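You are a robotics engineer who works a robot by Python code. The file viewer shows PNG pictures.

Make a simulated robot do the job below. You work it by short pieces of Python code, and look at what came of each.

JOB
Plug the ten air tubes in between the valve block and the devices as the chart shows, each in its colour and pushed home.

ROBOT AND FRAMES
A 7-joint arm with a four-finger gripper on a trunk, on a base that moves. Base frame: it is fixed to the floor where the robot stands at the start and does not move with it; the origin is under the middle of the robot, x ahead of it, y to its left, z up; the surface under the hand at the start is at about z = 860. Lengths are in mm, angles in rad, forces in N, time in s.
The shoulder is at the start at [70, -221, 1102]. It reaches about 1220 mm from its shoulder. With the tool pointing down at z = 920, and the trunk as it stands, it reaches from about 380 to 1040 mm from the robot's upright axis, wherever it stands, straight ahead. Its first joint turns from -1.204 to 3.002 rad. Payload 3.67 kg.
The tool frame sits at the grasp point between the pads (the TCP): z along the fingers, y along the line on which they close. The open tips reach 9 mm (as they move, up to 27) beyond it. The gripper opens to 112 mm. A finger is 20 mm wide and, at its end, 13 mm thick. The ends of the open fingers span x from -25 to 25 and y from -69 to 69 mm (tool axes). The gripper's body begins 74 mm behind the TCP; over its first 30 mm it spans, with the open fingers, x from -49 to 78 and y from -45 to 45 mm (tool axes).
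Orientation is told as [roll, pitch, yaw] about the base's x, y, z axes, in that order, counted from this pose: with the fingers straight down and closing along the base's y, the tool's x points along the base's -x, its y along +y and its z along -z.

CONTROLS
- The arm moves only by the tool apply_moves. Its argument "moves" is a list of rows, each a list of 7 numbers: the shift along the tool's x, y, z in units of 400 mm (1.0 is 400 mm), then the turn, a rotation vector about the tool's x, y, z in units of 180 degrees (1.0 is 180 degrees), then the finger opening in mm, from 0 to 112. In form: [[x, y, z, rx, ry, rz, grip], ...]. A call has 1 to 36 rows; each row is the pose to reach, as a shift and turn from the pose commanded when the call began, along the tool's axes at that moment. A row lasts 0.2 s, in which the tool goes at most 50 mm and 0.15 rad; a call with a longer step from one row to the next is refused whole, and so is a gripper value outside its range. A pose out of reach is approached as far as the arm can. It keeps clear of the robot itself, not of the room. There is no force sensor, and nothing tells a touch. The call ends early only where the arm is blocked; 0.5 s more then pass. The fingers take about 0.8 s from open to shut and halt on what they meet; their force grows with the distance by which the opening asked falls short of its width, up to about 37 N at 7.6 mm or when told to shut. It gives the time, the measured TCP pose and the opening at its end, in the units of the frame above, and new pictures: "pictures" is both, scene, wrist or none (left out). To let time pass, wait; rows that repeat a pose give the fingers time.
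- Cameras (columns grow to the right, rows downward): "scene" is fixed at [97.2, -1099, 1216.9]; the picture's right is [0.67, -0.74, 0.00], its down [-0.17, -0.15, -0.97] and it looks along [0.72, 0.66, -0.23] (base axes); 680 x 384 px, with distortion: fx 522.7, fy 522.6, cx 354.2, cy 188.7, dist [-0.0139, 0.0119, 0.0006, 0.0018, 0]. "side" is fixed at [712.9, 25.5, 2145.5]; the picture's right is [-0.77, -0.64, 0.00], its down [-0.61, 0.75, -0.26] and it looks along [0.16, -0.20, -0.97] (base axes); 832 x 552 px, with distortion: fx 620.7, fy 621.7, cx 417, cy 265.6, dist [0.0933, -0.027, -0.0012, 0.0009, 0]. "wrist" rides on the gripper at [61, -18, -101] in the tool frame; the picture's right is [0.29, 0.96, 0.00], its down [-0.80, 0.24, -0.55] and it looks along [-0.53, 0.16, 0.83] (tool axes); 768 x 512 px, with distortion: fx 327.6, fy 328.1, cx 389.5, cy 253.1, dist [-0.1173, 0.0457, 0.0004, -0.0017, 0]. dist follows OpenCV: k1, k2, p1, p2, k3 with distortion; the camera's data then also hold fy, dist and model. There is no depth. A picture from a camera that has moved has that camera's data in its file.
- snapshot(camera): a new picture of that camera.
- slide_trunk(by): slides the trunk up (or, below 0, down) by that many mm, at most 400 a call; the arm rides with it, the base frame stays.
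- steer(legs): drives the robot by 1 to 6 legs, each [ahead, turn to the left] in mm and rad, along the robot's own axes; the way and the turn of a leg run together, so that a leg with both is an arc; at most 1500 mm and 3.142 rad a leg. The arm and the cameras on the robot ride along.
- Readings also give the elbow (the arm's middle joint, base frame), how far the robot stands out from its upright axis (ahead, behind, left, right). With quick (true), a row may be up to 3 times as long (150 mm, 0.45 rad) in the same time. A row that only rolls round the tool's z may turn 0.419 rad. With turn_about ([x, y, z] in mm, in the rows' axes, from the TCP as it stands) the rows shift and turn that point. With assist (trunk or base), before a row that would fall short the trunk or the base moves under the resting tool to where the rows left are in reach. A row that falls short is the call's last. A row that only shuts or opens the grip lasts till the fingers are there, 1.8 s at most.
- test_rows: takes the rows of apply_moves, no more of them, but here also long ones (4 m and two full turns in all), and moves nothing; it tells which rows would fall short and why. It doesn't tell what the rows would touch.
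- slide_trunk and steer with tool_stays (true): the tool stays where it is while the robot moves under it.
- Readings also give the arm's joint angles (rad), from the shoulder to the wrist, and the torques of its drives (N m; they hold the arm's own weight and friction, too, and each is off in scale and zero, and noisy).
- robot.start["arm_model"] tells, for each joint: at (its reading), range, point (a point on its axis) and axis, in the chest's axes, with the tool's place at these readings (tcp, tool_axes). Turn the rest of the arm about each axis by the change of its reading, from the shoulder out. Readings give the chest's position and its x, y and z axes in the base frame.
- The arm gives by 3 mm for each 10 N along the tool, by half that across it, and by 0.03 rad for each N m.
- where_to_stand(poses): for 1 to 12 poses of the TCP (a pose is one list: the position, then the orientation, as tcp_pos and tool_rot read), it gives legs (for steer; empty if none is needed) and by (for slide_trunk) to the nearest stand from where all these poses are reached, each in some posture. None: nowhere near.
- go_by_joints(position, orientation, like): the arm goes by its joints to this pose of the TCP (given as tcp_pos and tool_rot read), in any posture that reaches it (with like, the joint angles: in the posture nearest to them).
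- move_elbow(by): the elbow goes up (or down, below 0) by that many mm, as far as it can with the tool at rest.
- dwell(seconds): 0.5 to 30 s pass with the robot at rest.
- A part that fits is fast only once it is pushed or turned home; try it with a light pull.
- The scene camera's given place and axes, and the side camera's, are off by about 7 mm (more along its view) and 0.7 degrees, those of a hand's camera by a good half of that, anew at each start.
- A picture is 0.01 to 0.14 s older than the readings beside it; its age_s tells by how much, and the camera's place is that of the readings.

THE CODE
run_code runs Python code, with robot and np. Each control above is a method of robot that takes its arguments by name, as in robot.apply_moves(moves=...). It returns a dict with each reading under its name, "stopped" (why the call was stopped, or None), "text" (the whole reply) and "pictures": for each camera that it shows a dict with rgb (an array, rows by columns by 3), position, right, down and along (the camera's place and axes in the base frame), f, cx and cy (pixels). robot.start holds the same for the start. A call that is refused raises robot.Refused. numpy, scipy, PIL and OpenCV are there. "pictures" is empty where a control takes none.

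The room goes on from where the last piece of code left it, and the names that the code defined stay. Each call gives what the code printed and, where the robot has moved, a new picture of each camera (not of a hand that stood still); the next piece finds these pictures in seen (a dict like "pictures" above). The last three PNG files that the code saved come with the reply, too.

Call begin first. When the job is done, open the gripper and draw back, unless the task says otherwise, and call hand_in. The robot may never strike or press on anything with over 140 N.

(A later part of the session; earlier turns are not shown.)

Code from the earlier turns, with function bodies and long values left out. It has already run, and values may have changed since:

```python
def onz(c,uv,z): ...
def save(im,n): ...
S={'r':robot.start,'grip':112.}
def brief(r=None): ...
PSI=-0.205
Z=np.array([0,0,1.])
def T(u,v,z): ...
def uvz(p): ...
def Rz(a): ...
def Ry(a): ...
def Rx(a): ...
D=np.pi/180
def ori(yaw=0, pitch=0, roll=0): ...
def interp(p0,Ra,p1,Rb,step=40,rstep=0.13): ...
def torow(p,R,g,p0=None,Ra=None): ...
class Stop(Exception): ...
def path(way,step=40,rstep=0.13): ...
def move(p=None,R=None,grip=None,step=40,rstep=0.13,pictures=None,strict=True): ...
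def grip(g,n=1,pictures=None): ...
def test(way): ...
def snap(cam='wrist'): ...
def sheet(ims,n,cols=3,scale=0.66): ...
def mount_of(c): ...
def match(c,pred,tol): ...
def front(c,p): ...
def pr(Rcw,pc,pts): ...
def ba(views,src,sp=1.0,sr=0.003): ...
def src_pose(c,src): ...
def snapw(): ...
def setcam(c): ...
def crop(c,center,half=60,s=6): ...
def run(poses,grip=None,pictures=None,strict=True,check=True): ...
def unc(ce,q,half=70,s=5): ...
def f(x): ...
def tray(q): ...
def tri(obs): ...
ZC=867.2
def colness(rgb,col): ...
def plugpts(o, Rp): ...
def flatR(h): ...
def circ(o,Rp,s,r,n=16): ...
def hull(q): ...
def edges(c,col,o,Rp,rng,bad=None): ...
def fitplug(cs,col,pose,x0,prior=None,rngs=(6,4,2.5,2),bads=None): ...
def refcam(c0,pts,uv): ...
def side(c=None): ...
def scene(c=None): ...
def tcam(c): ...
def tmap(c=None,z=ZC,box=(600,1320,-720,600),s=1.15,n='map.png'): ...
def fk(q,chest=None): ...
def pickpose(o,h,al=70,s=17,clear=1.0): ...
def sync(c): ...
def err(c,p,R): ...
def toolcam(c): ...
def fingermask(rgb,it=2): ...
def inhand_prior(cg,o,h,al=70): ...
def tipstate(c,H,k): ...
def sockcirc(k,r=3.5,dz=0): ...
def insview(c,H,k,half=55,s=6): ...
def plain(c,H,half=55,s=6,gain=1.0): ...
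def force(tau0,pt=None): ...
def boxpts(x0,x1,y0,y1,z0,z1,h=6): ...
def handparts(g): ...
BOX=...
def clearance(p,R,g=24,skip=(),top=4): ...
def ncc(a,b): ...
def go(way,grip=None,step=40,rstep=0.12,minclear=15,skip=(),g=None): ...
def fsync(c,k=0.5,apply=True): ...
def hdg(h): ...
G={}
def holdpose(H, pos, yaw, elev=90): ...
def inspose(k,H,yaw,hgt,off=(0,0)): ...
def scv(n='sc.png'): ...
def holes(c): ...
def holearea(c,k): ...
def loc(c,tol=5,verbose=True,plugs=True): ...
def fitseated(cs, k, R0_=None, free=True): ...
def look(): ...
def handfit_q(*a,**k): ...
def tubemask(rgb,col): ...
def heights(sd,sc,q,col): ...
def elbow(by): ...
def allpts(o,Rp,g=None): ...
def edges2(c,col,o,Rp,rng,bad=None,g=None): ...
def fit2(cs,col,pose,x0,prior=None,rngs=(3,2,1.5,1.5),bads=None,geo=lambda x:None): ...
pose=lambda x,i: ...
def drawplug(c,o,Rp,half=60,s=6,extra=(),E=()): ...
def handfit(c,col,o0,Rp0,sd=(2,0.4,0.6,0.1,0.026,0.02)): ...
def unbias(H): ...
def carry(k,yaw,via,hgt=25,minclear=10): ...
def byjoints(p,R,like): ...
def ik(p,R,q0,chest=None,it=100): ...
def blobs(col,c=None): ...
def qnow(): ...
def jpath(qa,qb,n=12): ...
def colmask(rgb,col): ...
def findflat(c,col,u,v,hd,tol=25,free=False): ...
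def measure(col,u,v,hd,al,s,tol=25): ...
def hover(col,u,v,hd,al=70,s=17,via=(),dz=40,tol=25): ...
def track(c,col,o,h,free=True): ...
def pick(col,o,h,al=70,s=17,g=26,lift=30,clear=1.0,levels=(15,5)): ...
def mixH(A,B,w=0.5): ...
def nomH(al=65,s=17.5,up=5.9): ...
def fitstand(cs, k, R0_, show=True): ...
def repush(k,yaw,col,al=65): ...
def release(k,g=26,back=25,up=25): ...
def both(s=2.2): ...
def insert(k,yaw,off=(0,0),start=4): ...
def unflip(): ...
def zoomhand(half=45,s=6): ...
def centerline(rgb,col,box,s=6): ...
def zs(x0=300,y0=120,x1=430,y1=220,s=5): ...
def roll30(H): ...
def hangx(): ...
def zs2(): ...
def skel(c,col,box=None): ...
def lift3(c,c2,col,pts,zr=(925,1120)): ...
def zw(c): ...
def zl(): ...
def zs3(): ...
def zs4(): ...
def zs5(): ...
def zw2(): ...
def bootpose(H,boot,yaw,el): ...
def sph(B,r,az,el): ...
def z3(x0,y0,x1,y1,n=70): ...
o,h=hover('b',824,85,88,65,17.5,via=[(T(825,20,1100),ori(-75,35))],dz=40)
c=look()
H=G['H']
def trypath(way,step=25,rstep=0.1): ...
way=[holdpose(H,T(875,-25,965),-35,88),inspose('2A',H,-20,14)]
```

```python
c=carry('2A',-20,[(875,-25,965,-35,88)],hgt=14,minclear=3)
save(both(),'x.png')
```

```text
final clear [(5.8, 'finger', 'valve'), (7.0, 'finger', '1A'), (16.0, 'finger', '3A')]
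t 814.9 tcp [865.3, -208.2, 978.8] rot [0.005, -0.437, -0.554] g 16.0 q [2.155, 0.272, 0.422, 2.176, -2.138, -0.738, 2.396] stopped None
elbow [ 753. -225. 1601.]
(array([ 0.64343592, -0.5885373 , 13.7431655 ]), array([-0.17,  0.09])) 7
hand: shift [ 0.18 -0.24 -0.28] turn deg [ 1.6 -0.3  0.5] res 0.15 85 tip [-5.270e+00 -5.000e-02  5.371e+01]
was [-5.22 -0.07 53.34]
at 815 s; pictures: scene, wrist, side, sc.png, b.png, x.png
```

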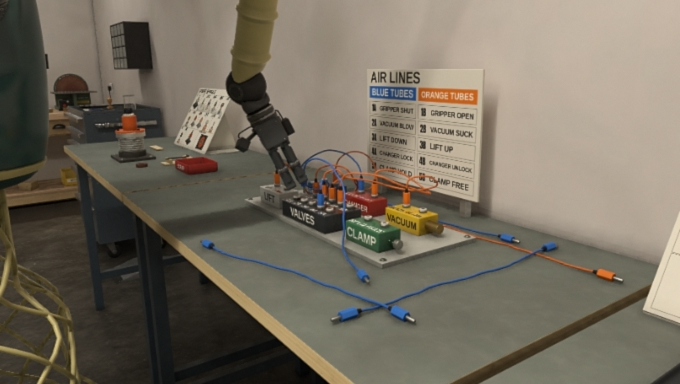

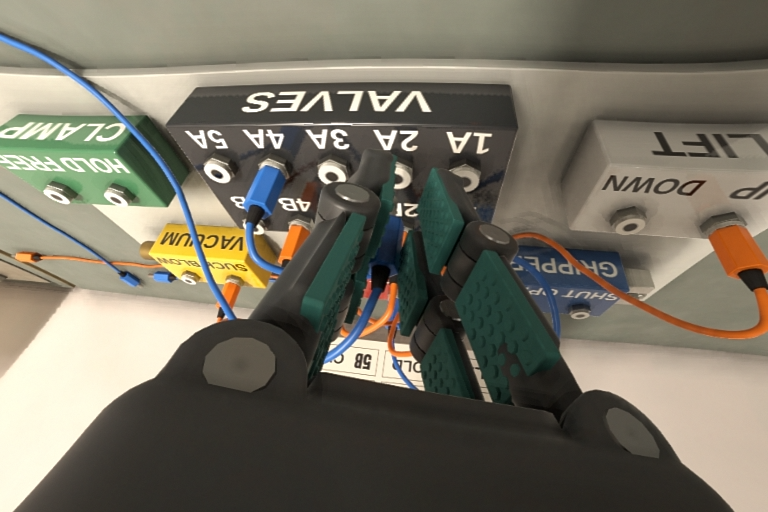

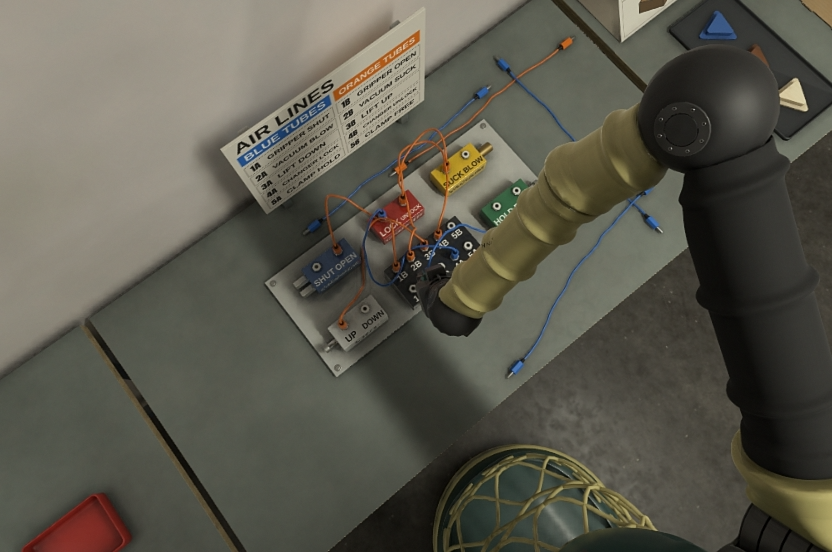

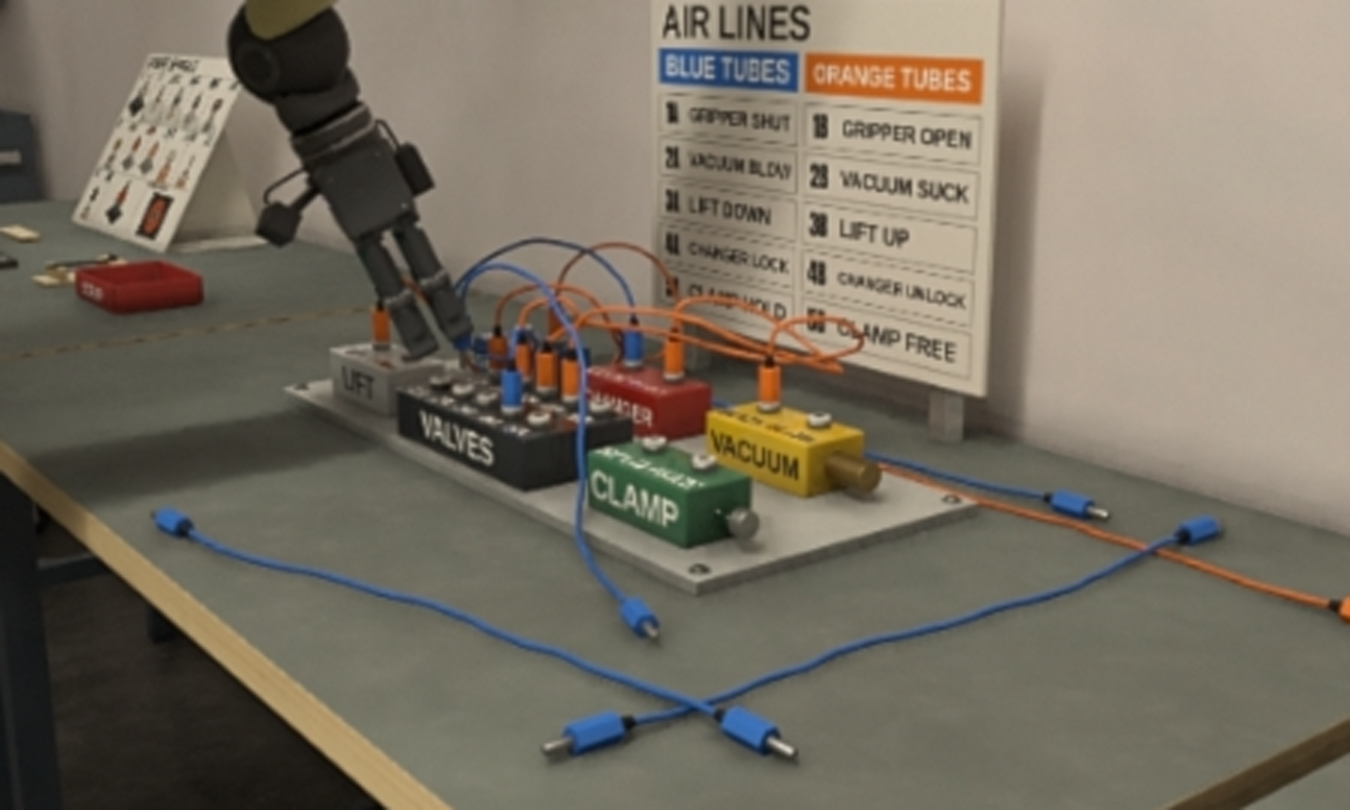

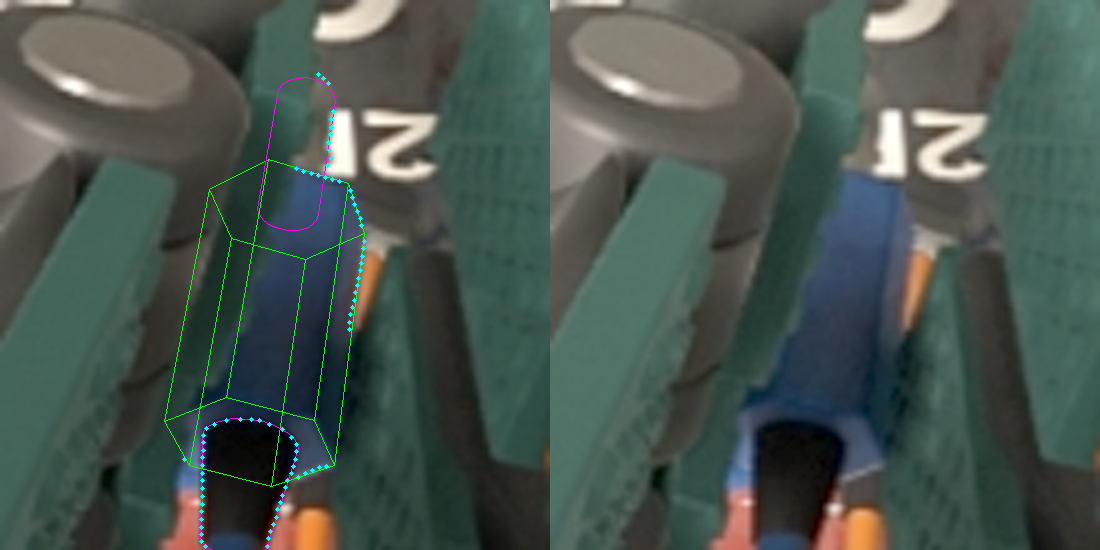

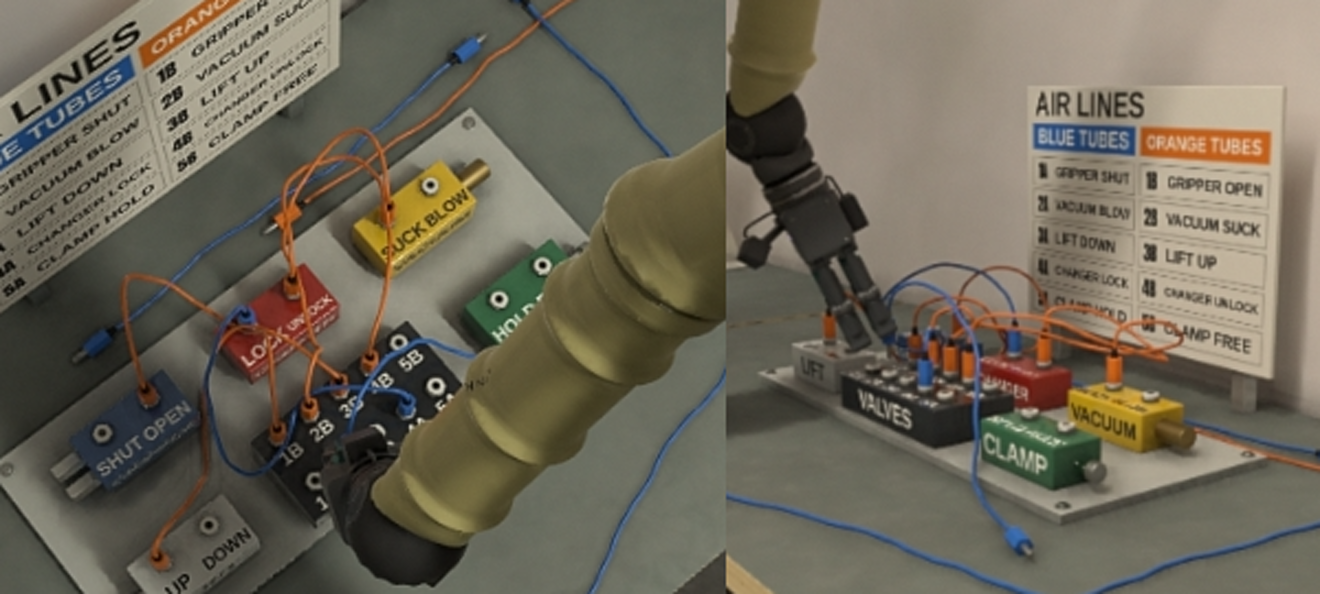

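```python
G['H']=mixH(G['H'],G['H3'],0.5);ok=insert('2A',-20)
if ok:
    release('2A',g=24,back=25,up=22);save(G['seat'],'b.png')
    move(S['p']+G['x']*25+70*Z,step=15)
save(both(),'x.png');brief();blobs('b')
```

```text
above [0.87 0.03 3.77] [0.4  0.13] 7
above [-0.33  0.42  4.12] [ 0.09 -0.17] 6
-4 tip [ 0.41 -0.28 -3.  ] refit [ 1.09 -0.16 -3.19] F [ 3.4 -2.4  1.7] w 16.0 n 7
-9 tip [ 0.71 -0.46 -7.68] refit [ 1.23 -0.34 -7.8 ] F [ 1.5 -2.3  3.8] w 16.0 n 6
-24 tip [  0.77  -0.45 -16.83] refit [  1.24  -0.28 -16.91] F [ 2.8 -5.4 15.1] w 16.0 n 4
-13.5 tip [  0.7   -0.5  -16.92] refit [  1.15  -0.33 -17.02] F [ 2.5 -0.4 -6.3] w 16.0 n 5
-23 tip [  0.77  -0.5  -16.88] refit [  1.38  -0.35 -16.99] F [ 0.4 -8.  15.4] w 16.0 n 4
2A HOME
2A offset [ 0.09 -0.14  0.01] roll 58.3 tilt [-1.  -1.9] res 0.17 99
t 827.7 tcp [822.4, -180.6, 1040.0] rot [0.005, -0.441, -0.557] g 23.8 q [2.276, 0.276, 0.476, 2.309, -2.056, -0.791, 2.41] stopped None
b [1199. -498.] axis 177 1123
b [1176. -415.] axis 95 1085
b [1166.   69.] axis 93 869
b [1104.  -58.] axis 91 192
b [ 966. -102.] axis 90 375
b [ 928. -125.] axis 138 710
b [928. -49.] axis 133 654
b [ 710. -492.] axis 169 745
b [666. -67.] axis 98 1012
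at 828 s; pictures: scene, wrist, side, a.png, b.png, x.png
```

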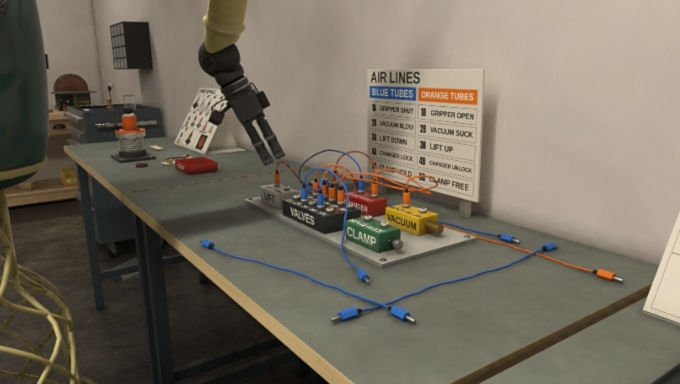

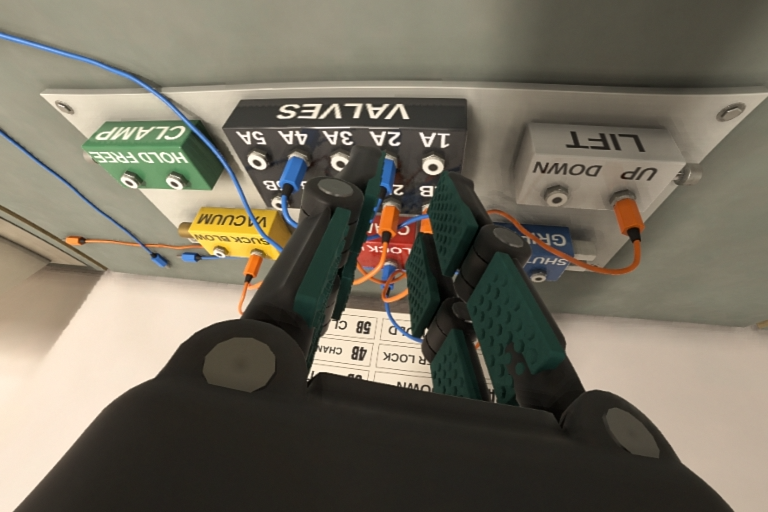

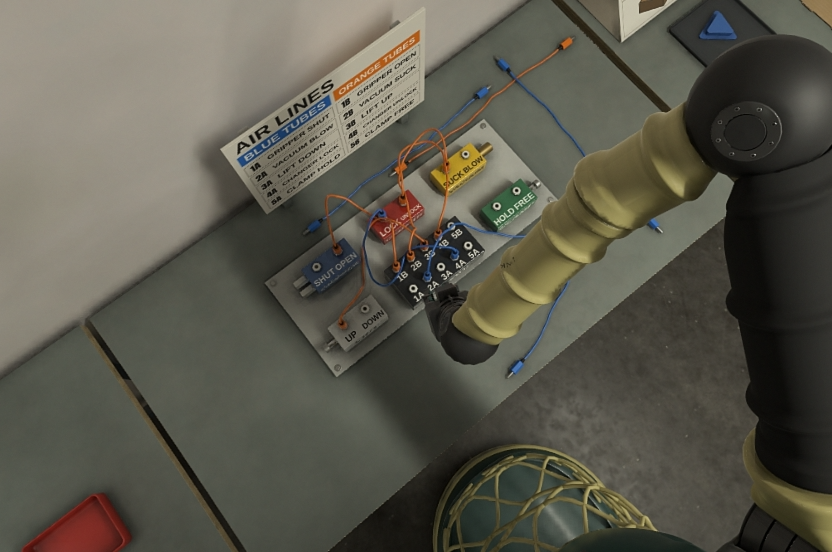

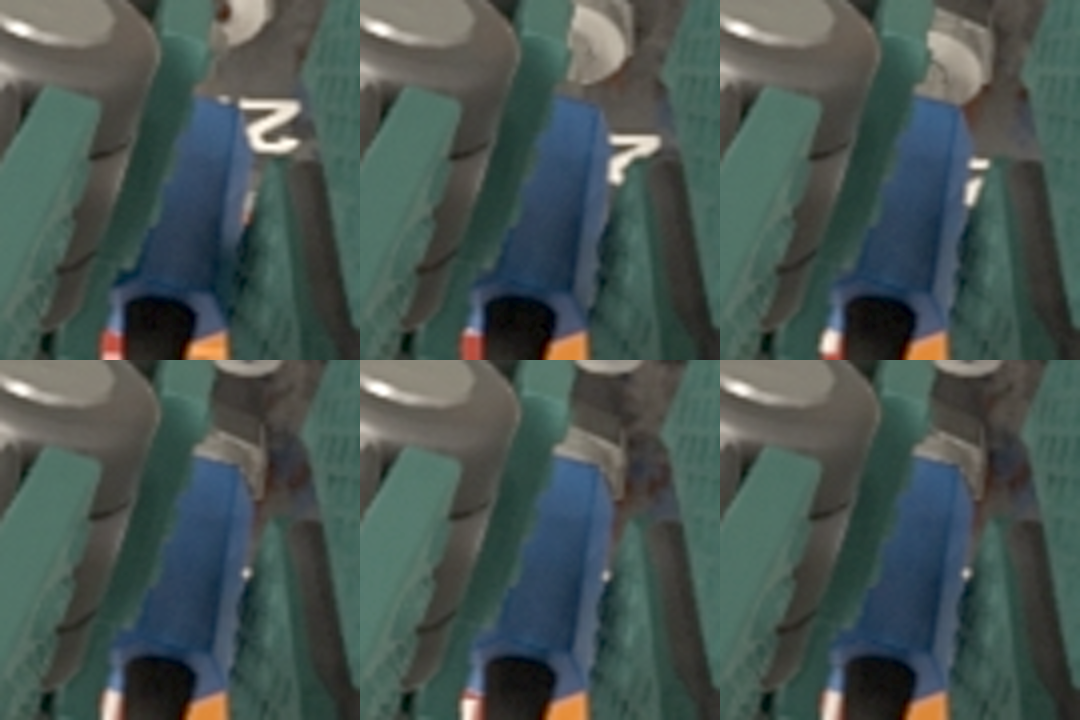

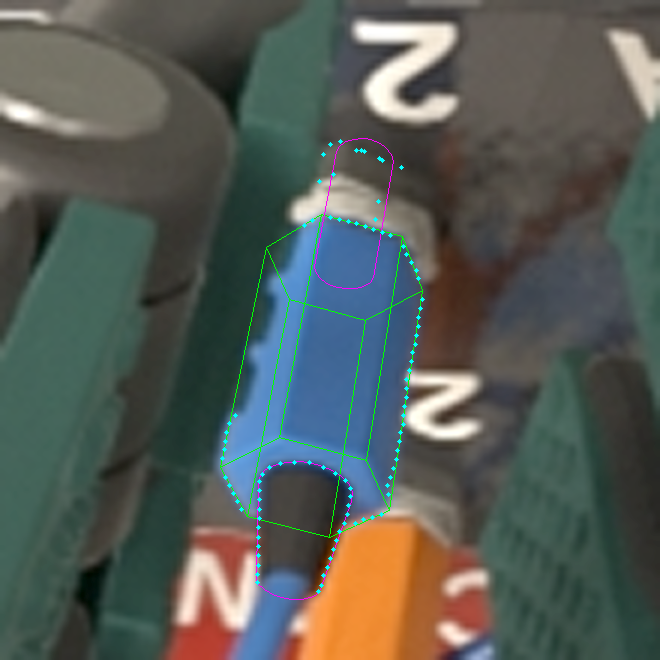

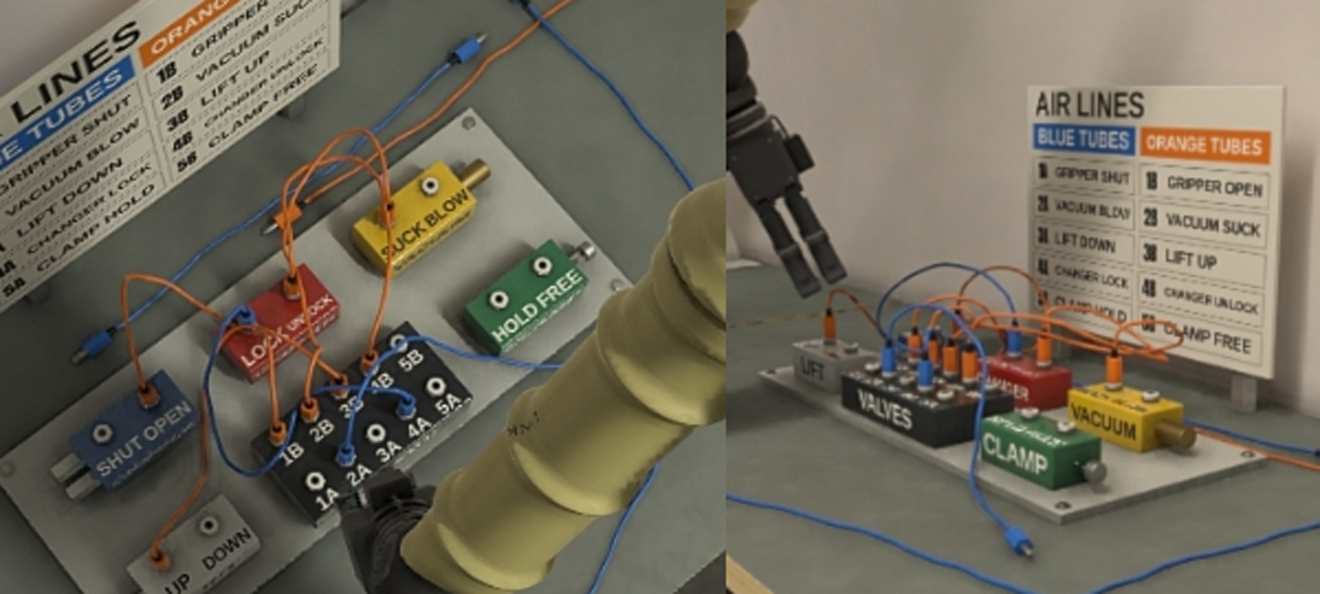

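```python
go([(T(800,-200,1130),ori(30,5)),(T(790,-420,1100),ori(72,40))],step=40);brief()
P=uvz(onz(scene(),(363,276.5),ZC)[0]);print(P)
c=look();o,h=findflat(c,'b',P[0],P[1],-108,30,True);save(drawplug(c,o,flatR(h),E=G['E']),'a.png')
for al,s in((65,17.5),(62,18),(60,18.5),(55,19)): print(al,clearance(*pickpose(o,h,al,s),26,skip=[('finger','table')],top=3))
```

```text
t 831.6 tcp [689.4, -572.4, 1099.3] rot [0.006, 0.696, 1.05] g 23.8 q [2.508, 0.595, -0.033, 2.103, -1.489, -1.148, -0.372] stopped None
[ 819.17158644 -389.92318535  867.2       ]
Traceback (most recent call last):
  File "code150", line 3, in <module>
    c=look();o,h=findflat(c,'b',P[0],P[1],-108,30,True);save(drawplug(c,o,flatR(h),E=G['E']),'a.png')
                 ~~~~~~~~^^^^^^^^^^^^^^^^^^^^^^^^^^^^^^
  File "code43", line 8, in findflat
    with contextlib.redirect_stdout(io.StringIO()): o,h=_ff(c,col,u,v,hd,tol)
                                                        ~~~^^^^^^^^^^^^^^^^^^
  File "code15", line 85, in findflat
    if best is None or best[0]>tol: raise Exception('no plug blob %s'%(best and best[:2],))
                                    ^^^^^^^^^^^^^^^^^^^^^^^^^^^^^^^^^^^^^^^^^^^^^^^^^^^^^^^
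Exception: no plug blob None
at 832 s; pictures: scene, wrist, side
```

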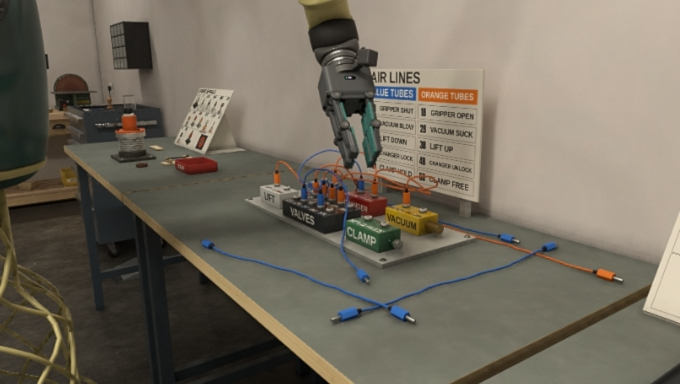

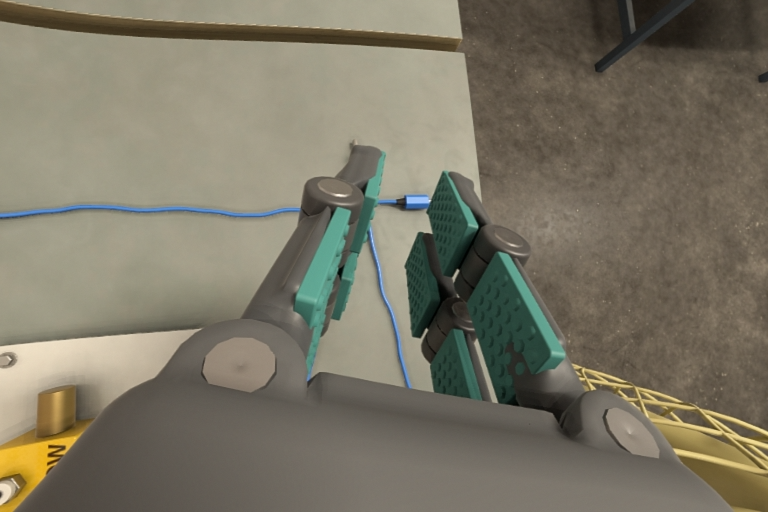

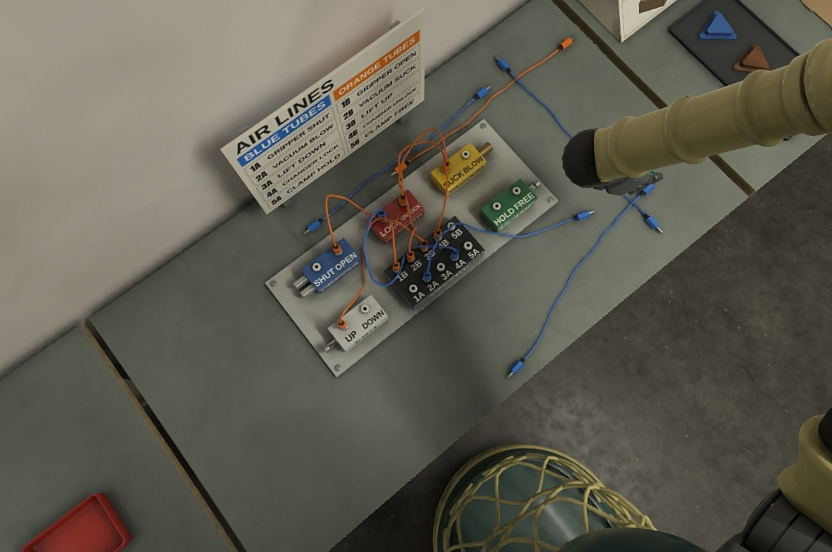

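```python
blobs('b')
for hd in(-102,-106,-110):
  o=T(820,-392,ZC)+13*flatR(PSI+hd*D)[:,0]
  for al,s in((65,17.5),(60,18.5),(55,19)): print(hd,al,clearance(*pickpose(o,PSI+hd*D,al,s),26,skip=[('finger','table')],top=2))
```

```text
b [1199. -498.] axis 177 1121
b [1176. -415.] axis 96 1098
b [1166.   69.] axis 93 1032
b [1052.  117.] axis 93 1431
b [1052.   69.] axis 93 324
b [967. -99.] axis 90 177
b [ 923. -121.] axis 59 251
b [923. -45.] axis 72 199
b [ 818. -391.] axis 75 1078
b [ 774. -538.] axis 95 855
b [ 773. -490.] axis 27 244
b [ 715. -492.] axis 178 1088
b [666. -68.] axis 98 992
-102 65 [(8.9, 'body', 'clamp'), (15.5, 'knuckle', 'plate')]
-102 60 [(13.9, 'body', 'clamp'), (18.2, 'knuckle', 'plate')]
-102 55 [(17.7, 'body', 'clamp'), (21.1, 'knuckle', 'plate')]
-106 65 [(1.0, 'body', 'clamp'), (11.9, 'body', 'clamprod')]
-106 60 [(7.0, 'body', 'clamp'), (16.8, 'knuckle', 'plate')]
-106 55 [(11.7, 'body', 'clamp'), (19.9, 'knuckle', 'plate')]
-110 65 [(-4.0, 'body', 'clamp'), (5.5, 'body', 'clamprod')]
-110 60 [(1.2, 'body', 'clamp'), (11.8, 'body', 'clamprod')]
-110 55 [(6.5, 'body', 'clamp'), (17.1, 'body', 'clamprod')]
at 832 s; pictures: none, as the robot has not moved
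```

```python
o,h=hover('b',818,-391,-105,60,18.5,dz=45);save(both(),'x.png')
```

```text
t 833.7 tcp [728.8, -535.5, 940.6] rot [0.007, 1.046, 1.113] g 43.7 q [1.991, 0.332, 0.08, 1.901, -1.55, -1.253, -0.084] stopped None
elbow [ 776. -265. 1519.]
plug front [ 814.3 -401.8  867.2] heading -108.5 res 0.11 125
  free fit: shift [-0.1 -0.1 -1.2] yaw,pitch,roll [-0.3  4.4 -0.3] res 0.14
clear [(4.5, 'body', 'clamp'), (15.3, 'body', 'clamprod'), (16.9, 'knuckle', 'plate')]
at 834 s; pictures: scene, wrist, side, a.png, x.png
```

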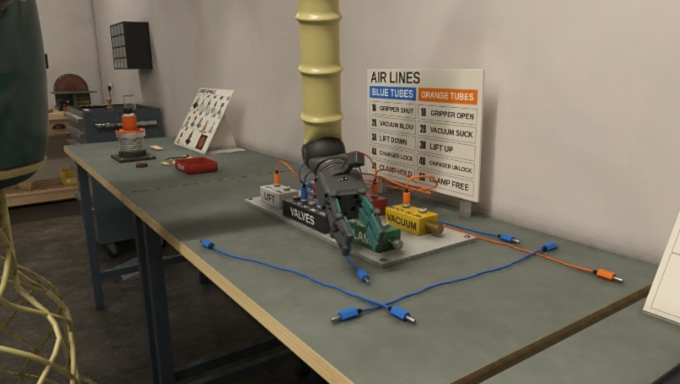

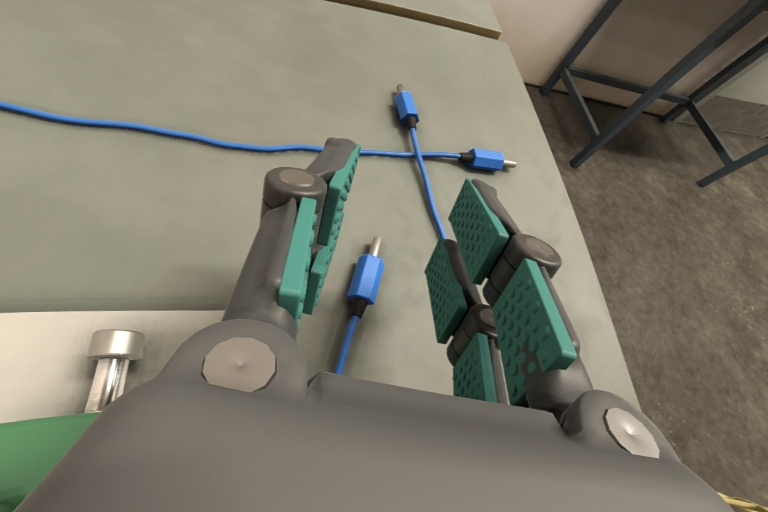

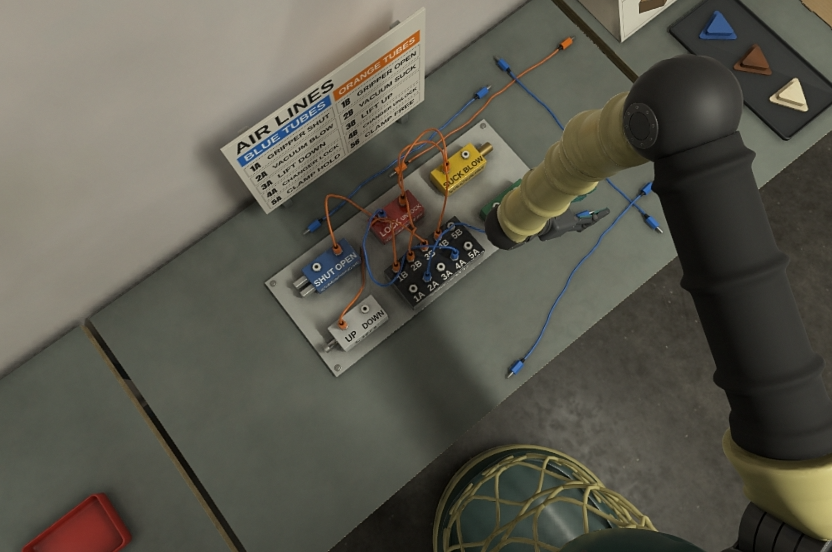

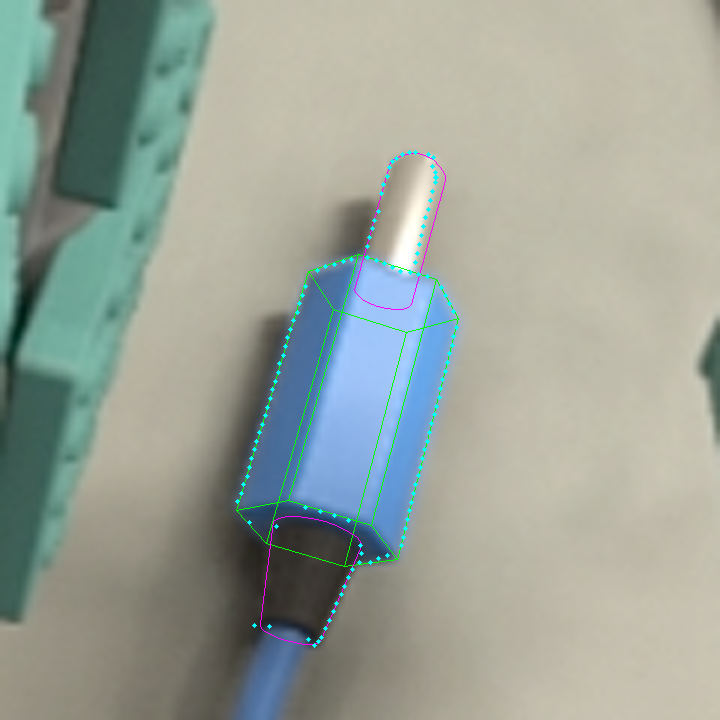

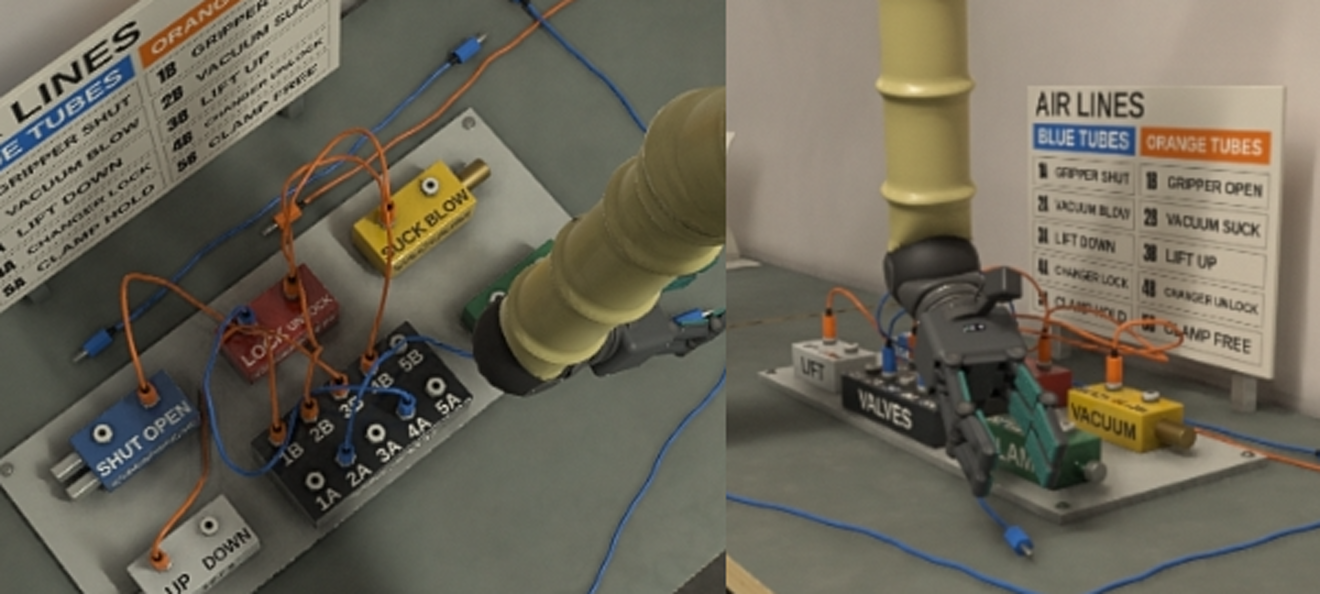

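```python
import inspect
print(o,h)
print(brief() if callable(brief) else None)
save(both(),'x.png')
```

```text
[ 715.49914302 -559.14901839  867.2       ] -2.0983735294083568
t 833.7 tcp [728.8, -535.5, 940.6] rot [0.007, 1.046, 1.113] g 43.7 q [1.991, 0.332, 0.08, 1.901, -1.55, -1.253, -0.084] stopped None
None
at 834 s; pictures: x.png
```

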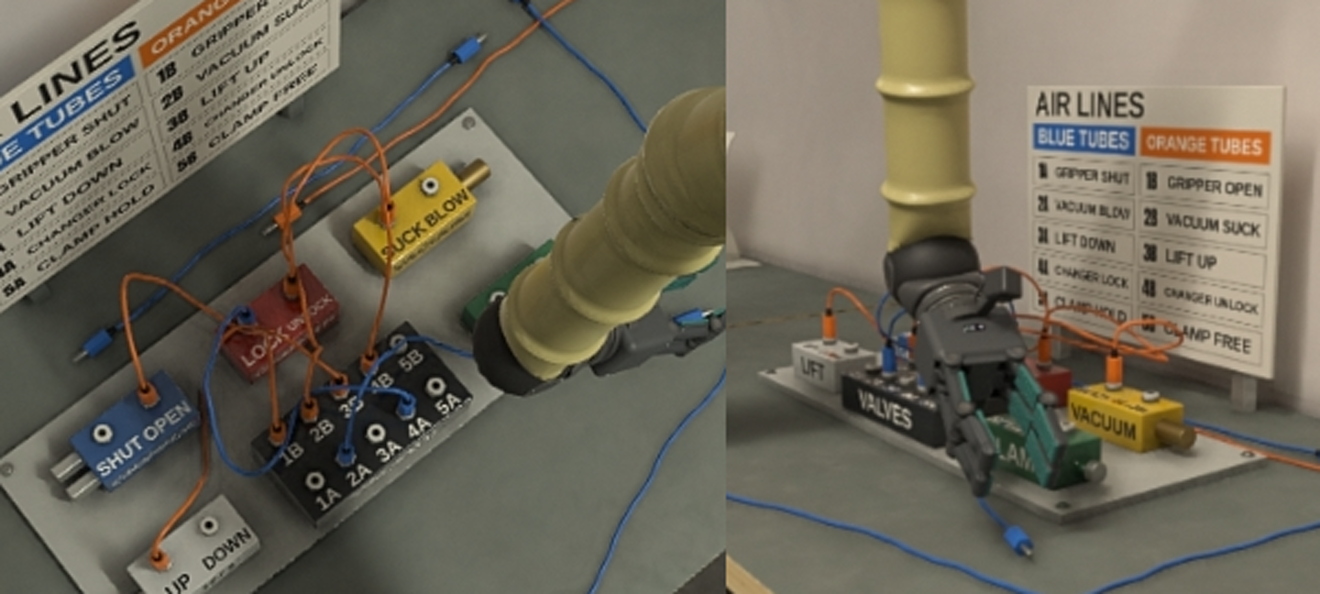

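```python
for al,s in[(60,18.5),(57,19),(55,19)]:
    print(al,clearance(*pickpose(o,h,al,s),26,skip=['table']))
for al in (55,57,60):
  H=nomH(al,16)
  for yaw in (45,60,75,90,105,120,135):
    print(al,yaw,clearance(*inspose('BLOW',H,yaw,-16),16,skip=['BLOW'],top=2))
print(BOX)
c=look();save(c['rgb'],'w.png')
```

```text
60 [(4.5, 'body', 'clamp'), (15.3, 'body', 'clamprod'), (16.9, 'knuckle', 'plate'), (19.1, 'knuckle', 'clamp')]
57 [(7.6, 'body', 'clamp'), (18.3, 'body', 'clamprod'), (18.7, 'knuckle', 'plate'), (20.1, 'knuckle', 'clamp')]
55 [(9.7, 'body', 'clamp'), (20.0, 'knuckle', 'plate'), (20.3, 'body', 'clamprod'), (21.4, 'knuckle', 'clamp')]
55 45 [(-4.6, 'finger', 'vac'), (3.4, 'finger', 'vacrod')]
55 60 [(-4.6, 'finger', 'vac'), (3.4, 'finger', 'vacrod')]
55 75 [(-1.8, 'finger', 'vac'), (3.4, 'finger', 'vacrod')]
55 90 [(1.5, 'finger', 'vac'), (3.4, 'finger', 'vacrod')]
55 105 [(0.0, 'finger', 'vac'), (3.4, 'finger', 'vacrod')]
55 120 [(1.6, 'finger', 'vac'), (3.4, 'finger', 'vacrod')]
55 135 [(0.0, 'finger', 'vac'), (3.4, 'finger', 'vacrod')]
57 45 [(-3.1, 'finger', 'vac'), (4.9, 'finger', 'vacrod')]
57 60 [(-3.1, 'finger', 'vac'), (4.9, 'finger', 'vacrod')]
57 75 [(-0.9, 'finger', 'vac'), (4.9, 'finger', 'vacrod')]
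57 90 [(2.6, 'finger', 'vac'), (4.9, 'finger', 'vacrod')]
57 105 [(1.2, 'finger', 'vac'), (4.9, 'finger', 'vacrod')]
57 120 [(2.7, 'finger', 'vac'), (4.9, 'finger', 'vacrod')]
57 135 [(1.2, 'finger', 'vac'), (4.9, 'finger', 'vacrod')]
60 45 [(-0.9, 'finger', 'vac'), (7.1, 'finger', 'vacrod')]
60 60 [(-0.9, 'finger', 'vac'), (7.1, 'finger', 'vacrod')]
60 75 [(1.1, 'finger', 'vac'), (7.1, 'finger', 'vacrod')]
60 90 [(4.6, 'finger', 'vac'), (7.1, 'finger', 'vacrod')]
60 105 [(3.1, 'finger', 'vac'), (7.1, 'finger', 'vacrod')]
60 120 [(4.6, 'finger', 'vac'), (7.1, 'finger', 'vacrod')]
60 135 [(2.8, 'finger', 'vac'), (7.2, 'finger', 'vacrod')]
{'table': (630, 1295, -1500, 1500, 800, 860.3), 'plate': (878, 1132, -375, 228, 800, 869), 'valve': (889, 986, -164, 20, 800, 911.0), 'wall': (1288, 1400, -1500, 1500, 800, 2500), 'sign': (1225, 1300, -300, 135, 860, 1250), 'grip': (np.float64(1036.187506711408), np.float64(1092.187506711408), np.float64(41.84884428036929), np.float64(149.8488442803693), 800, 911.0), 'griprod': (np.float64(1044.187506711408), np.float64(1084.187506711408), np.float64(95.84884428036929), np.float64(183.8488442803693), 800, 903), 'chg': (np.float64(1034.5064669954265), np.float64(1090.5064669954265), np.float64(-127.81043737626037), np.float64(-19.810437376260367), 800, 911.0), 'vac': (np.float64(1032.8516270642647), np.float64(1088.8516270642647), np.float64(-297.51930983732257), np.float64(-189.5193098373226), 800, 911.0), 'vacrod': (np.float64(1040.8516270642647), np.float64(1080.8516270642647), np.float64(-331.51930983732257), np.float64(-243.5193098373226), 800, 903), 'lift': (np.float64(906.7515251115847), np.float64(962.7515251115847), np.float64(73.19306170863584), np.float64(181.19306170863584), 800, 911.0), 'liftrod': (np.float64(914.7515251115847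), np.float64(954.7515251115847), np.float64(127.19306170863584), np.float64(215.19306170863584), 800, 903), 'clamp': (np.float64(902.7832589318691), np.float64(958.7832589318691), np.float64(-326.09127436766727), np.float64(-218.09127436766727), 800, 911.0), 'clamprod': (np.float64(910.7832589318691), np.float64(950.7832589318691), np.float64(-360.09127436766727), np.float64(-272.09127436766727), 800, 903)}
at 834 s; pictures: w.png
```

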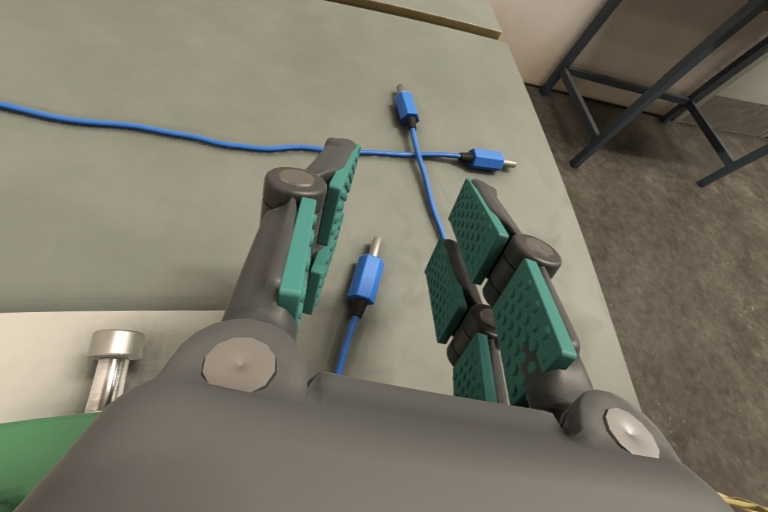

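```python
pick('b',o,h,60,18.5,g=26,levels=(18,6))
print(G['H'][0],G['H0'][0]);save(both(),'x.png')
```

```text
plug front [ 814.  -401.8  867.2] heading -108.5 res 0.13 n 138 | free dz -0.4 ypr [-0.1  0.7  0.2] res 0.12
 err (array([-0.96,  0.13, -0.75]), array([-0.0034, -0.0018, -0.0027]))
plug front [ 813.9 -402.7  867.2] heading -108.3 res 0.12 n 134 | free dz -0.1 ypr [0. 0. 1.] res 0.13
 err (array([-0.3 , -1.34, -0.16]), array([ 0.0041,  0.0045, -0.002 ]))
 err (array([ 0.33,  0.71, -0.24]), array([-0.0029, -0.0015,  0.0011])) F [ 0.1 -0.1  0.4]
plug front [ 813.5 -402.4  867.2] heading -108.5 res 0.11 n 122 | free dz -0.4 ypr [ 0.1 -0.6  0.4] res 0.10
width 15.8
width 15.8
hand: shift [ 0.1  -0.15 -0.07] turn deg [-0.6 -1.  -0.4] res 0.18 86 tip [-1.98  0.39 52.38]
[-10.02514308   0.23152125  38.29798895] [-10.48028656   0.          38.7026568 ]
at 838 s; pictures: scene, wrist, side, a.png, x.png
```

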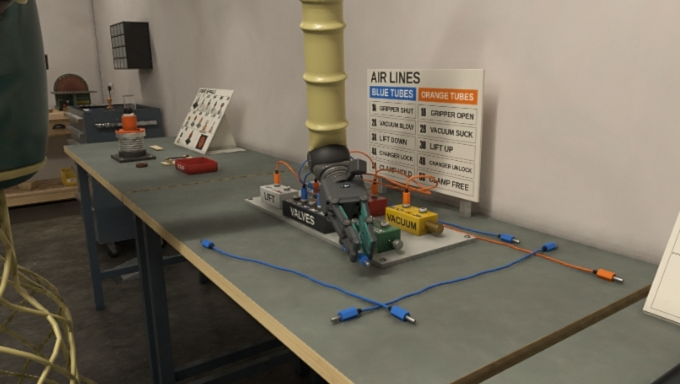

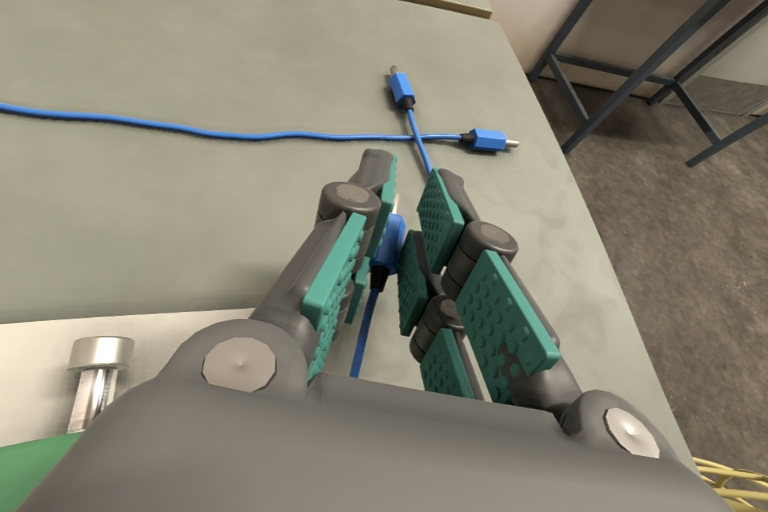

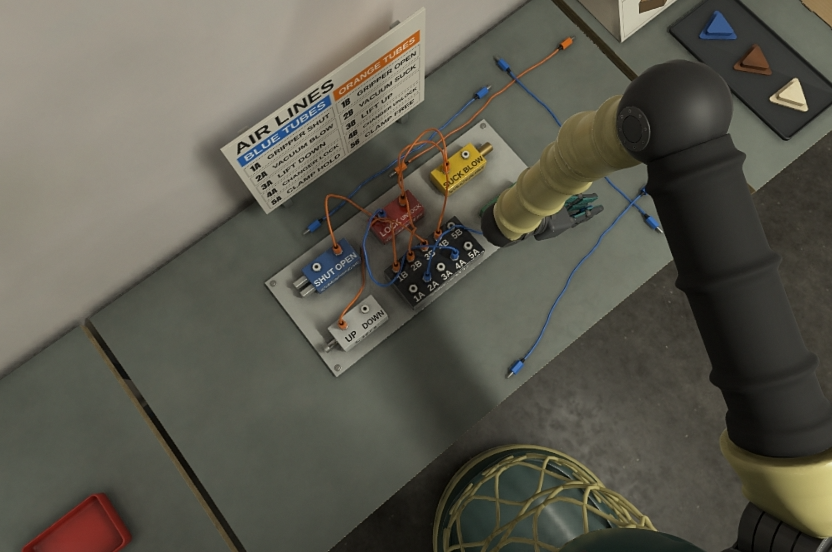

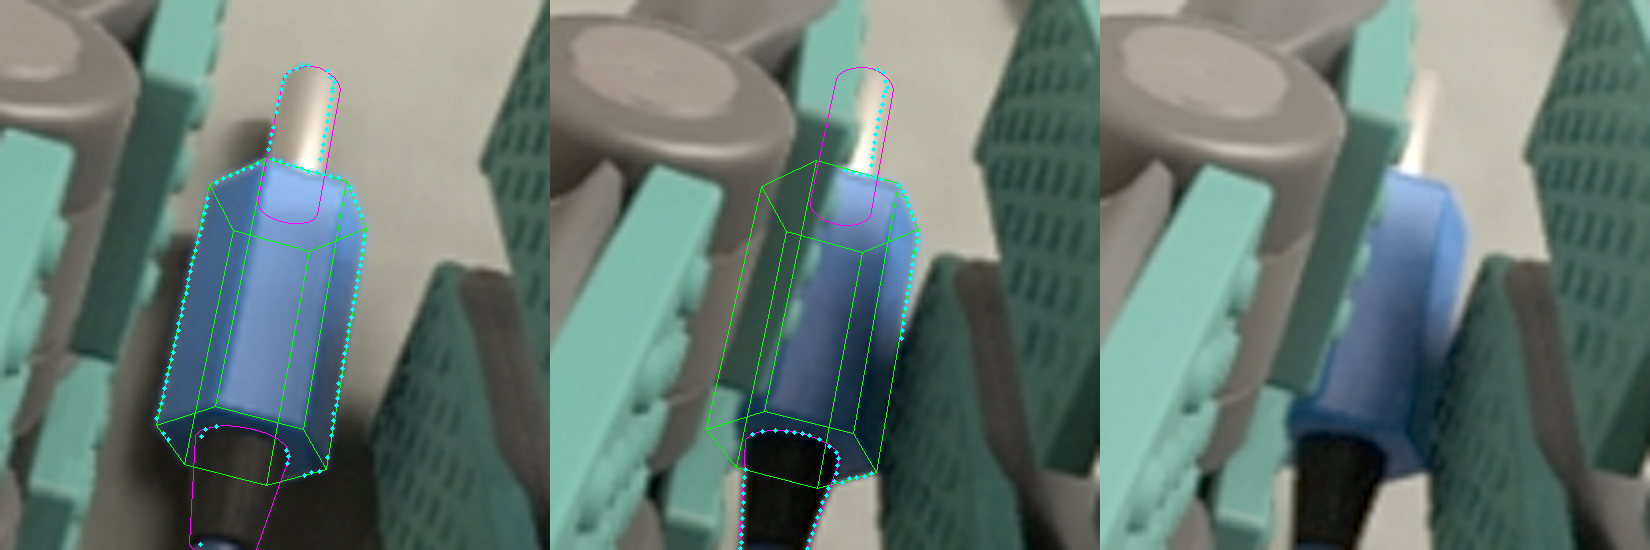

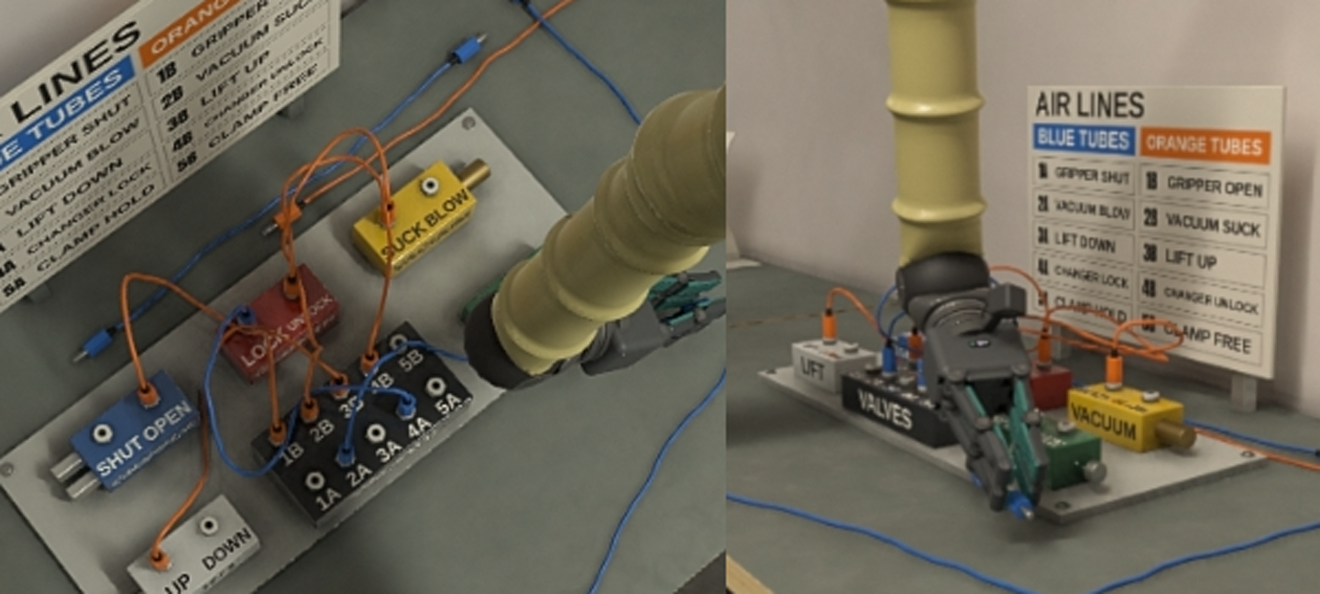

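```python
G['H']=mixH(G['H'],G['H0'],0.5);H=G['H']
go([holdpose(H,T(*w[:3]),*w[3:]) for w in [(820,-395,950,73,5),(870,-380,1000,82,25),(960,-350,1020,95,50)]],step=25,rstep=0.1,minclear=10);brief()
save(both(),'x.png')
```

```text
t 840.8 tcp [868.4, -543.4, 1061.2] rot [-0.003, 0.167, 1.457] g 15.8 q [2.321, 0.805, 0.304, 1.791, -1.302, -0.948, -1.051] stopped None
at 841 s; pictures: scene, wrist, side, x.png
```

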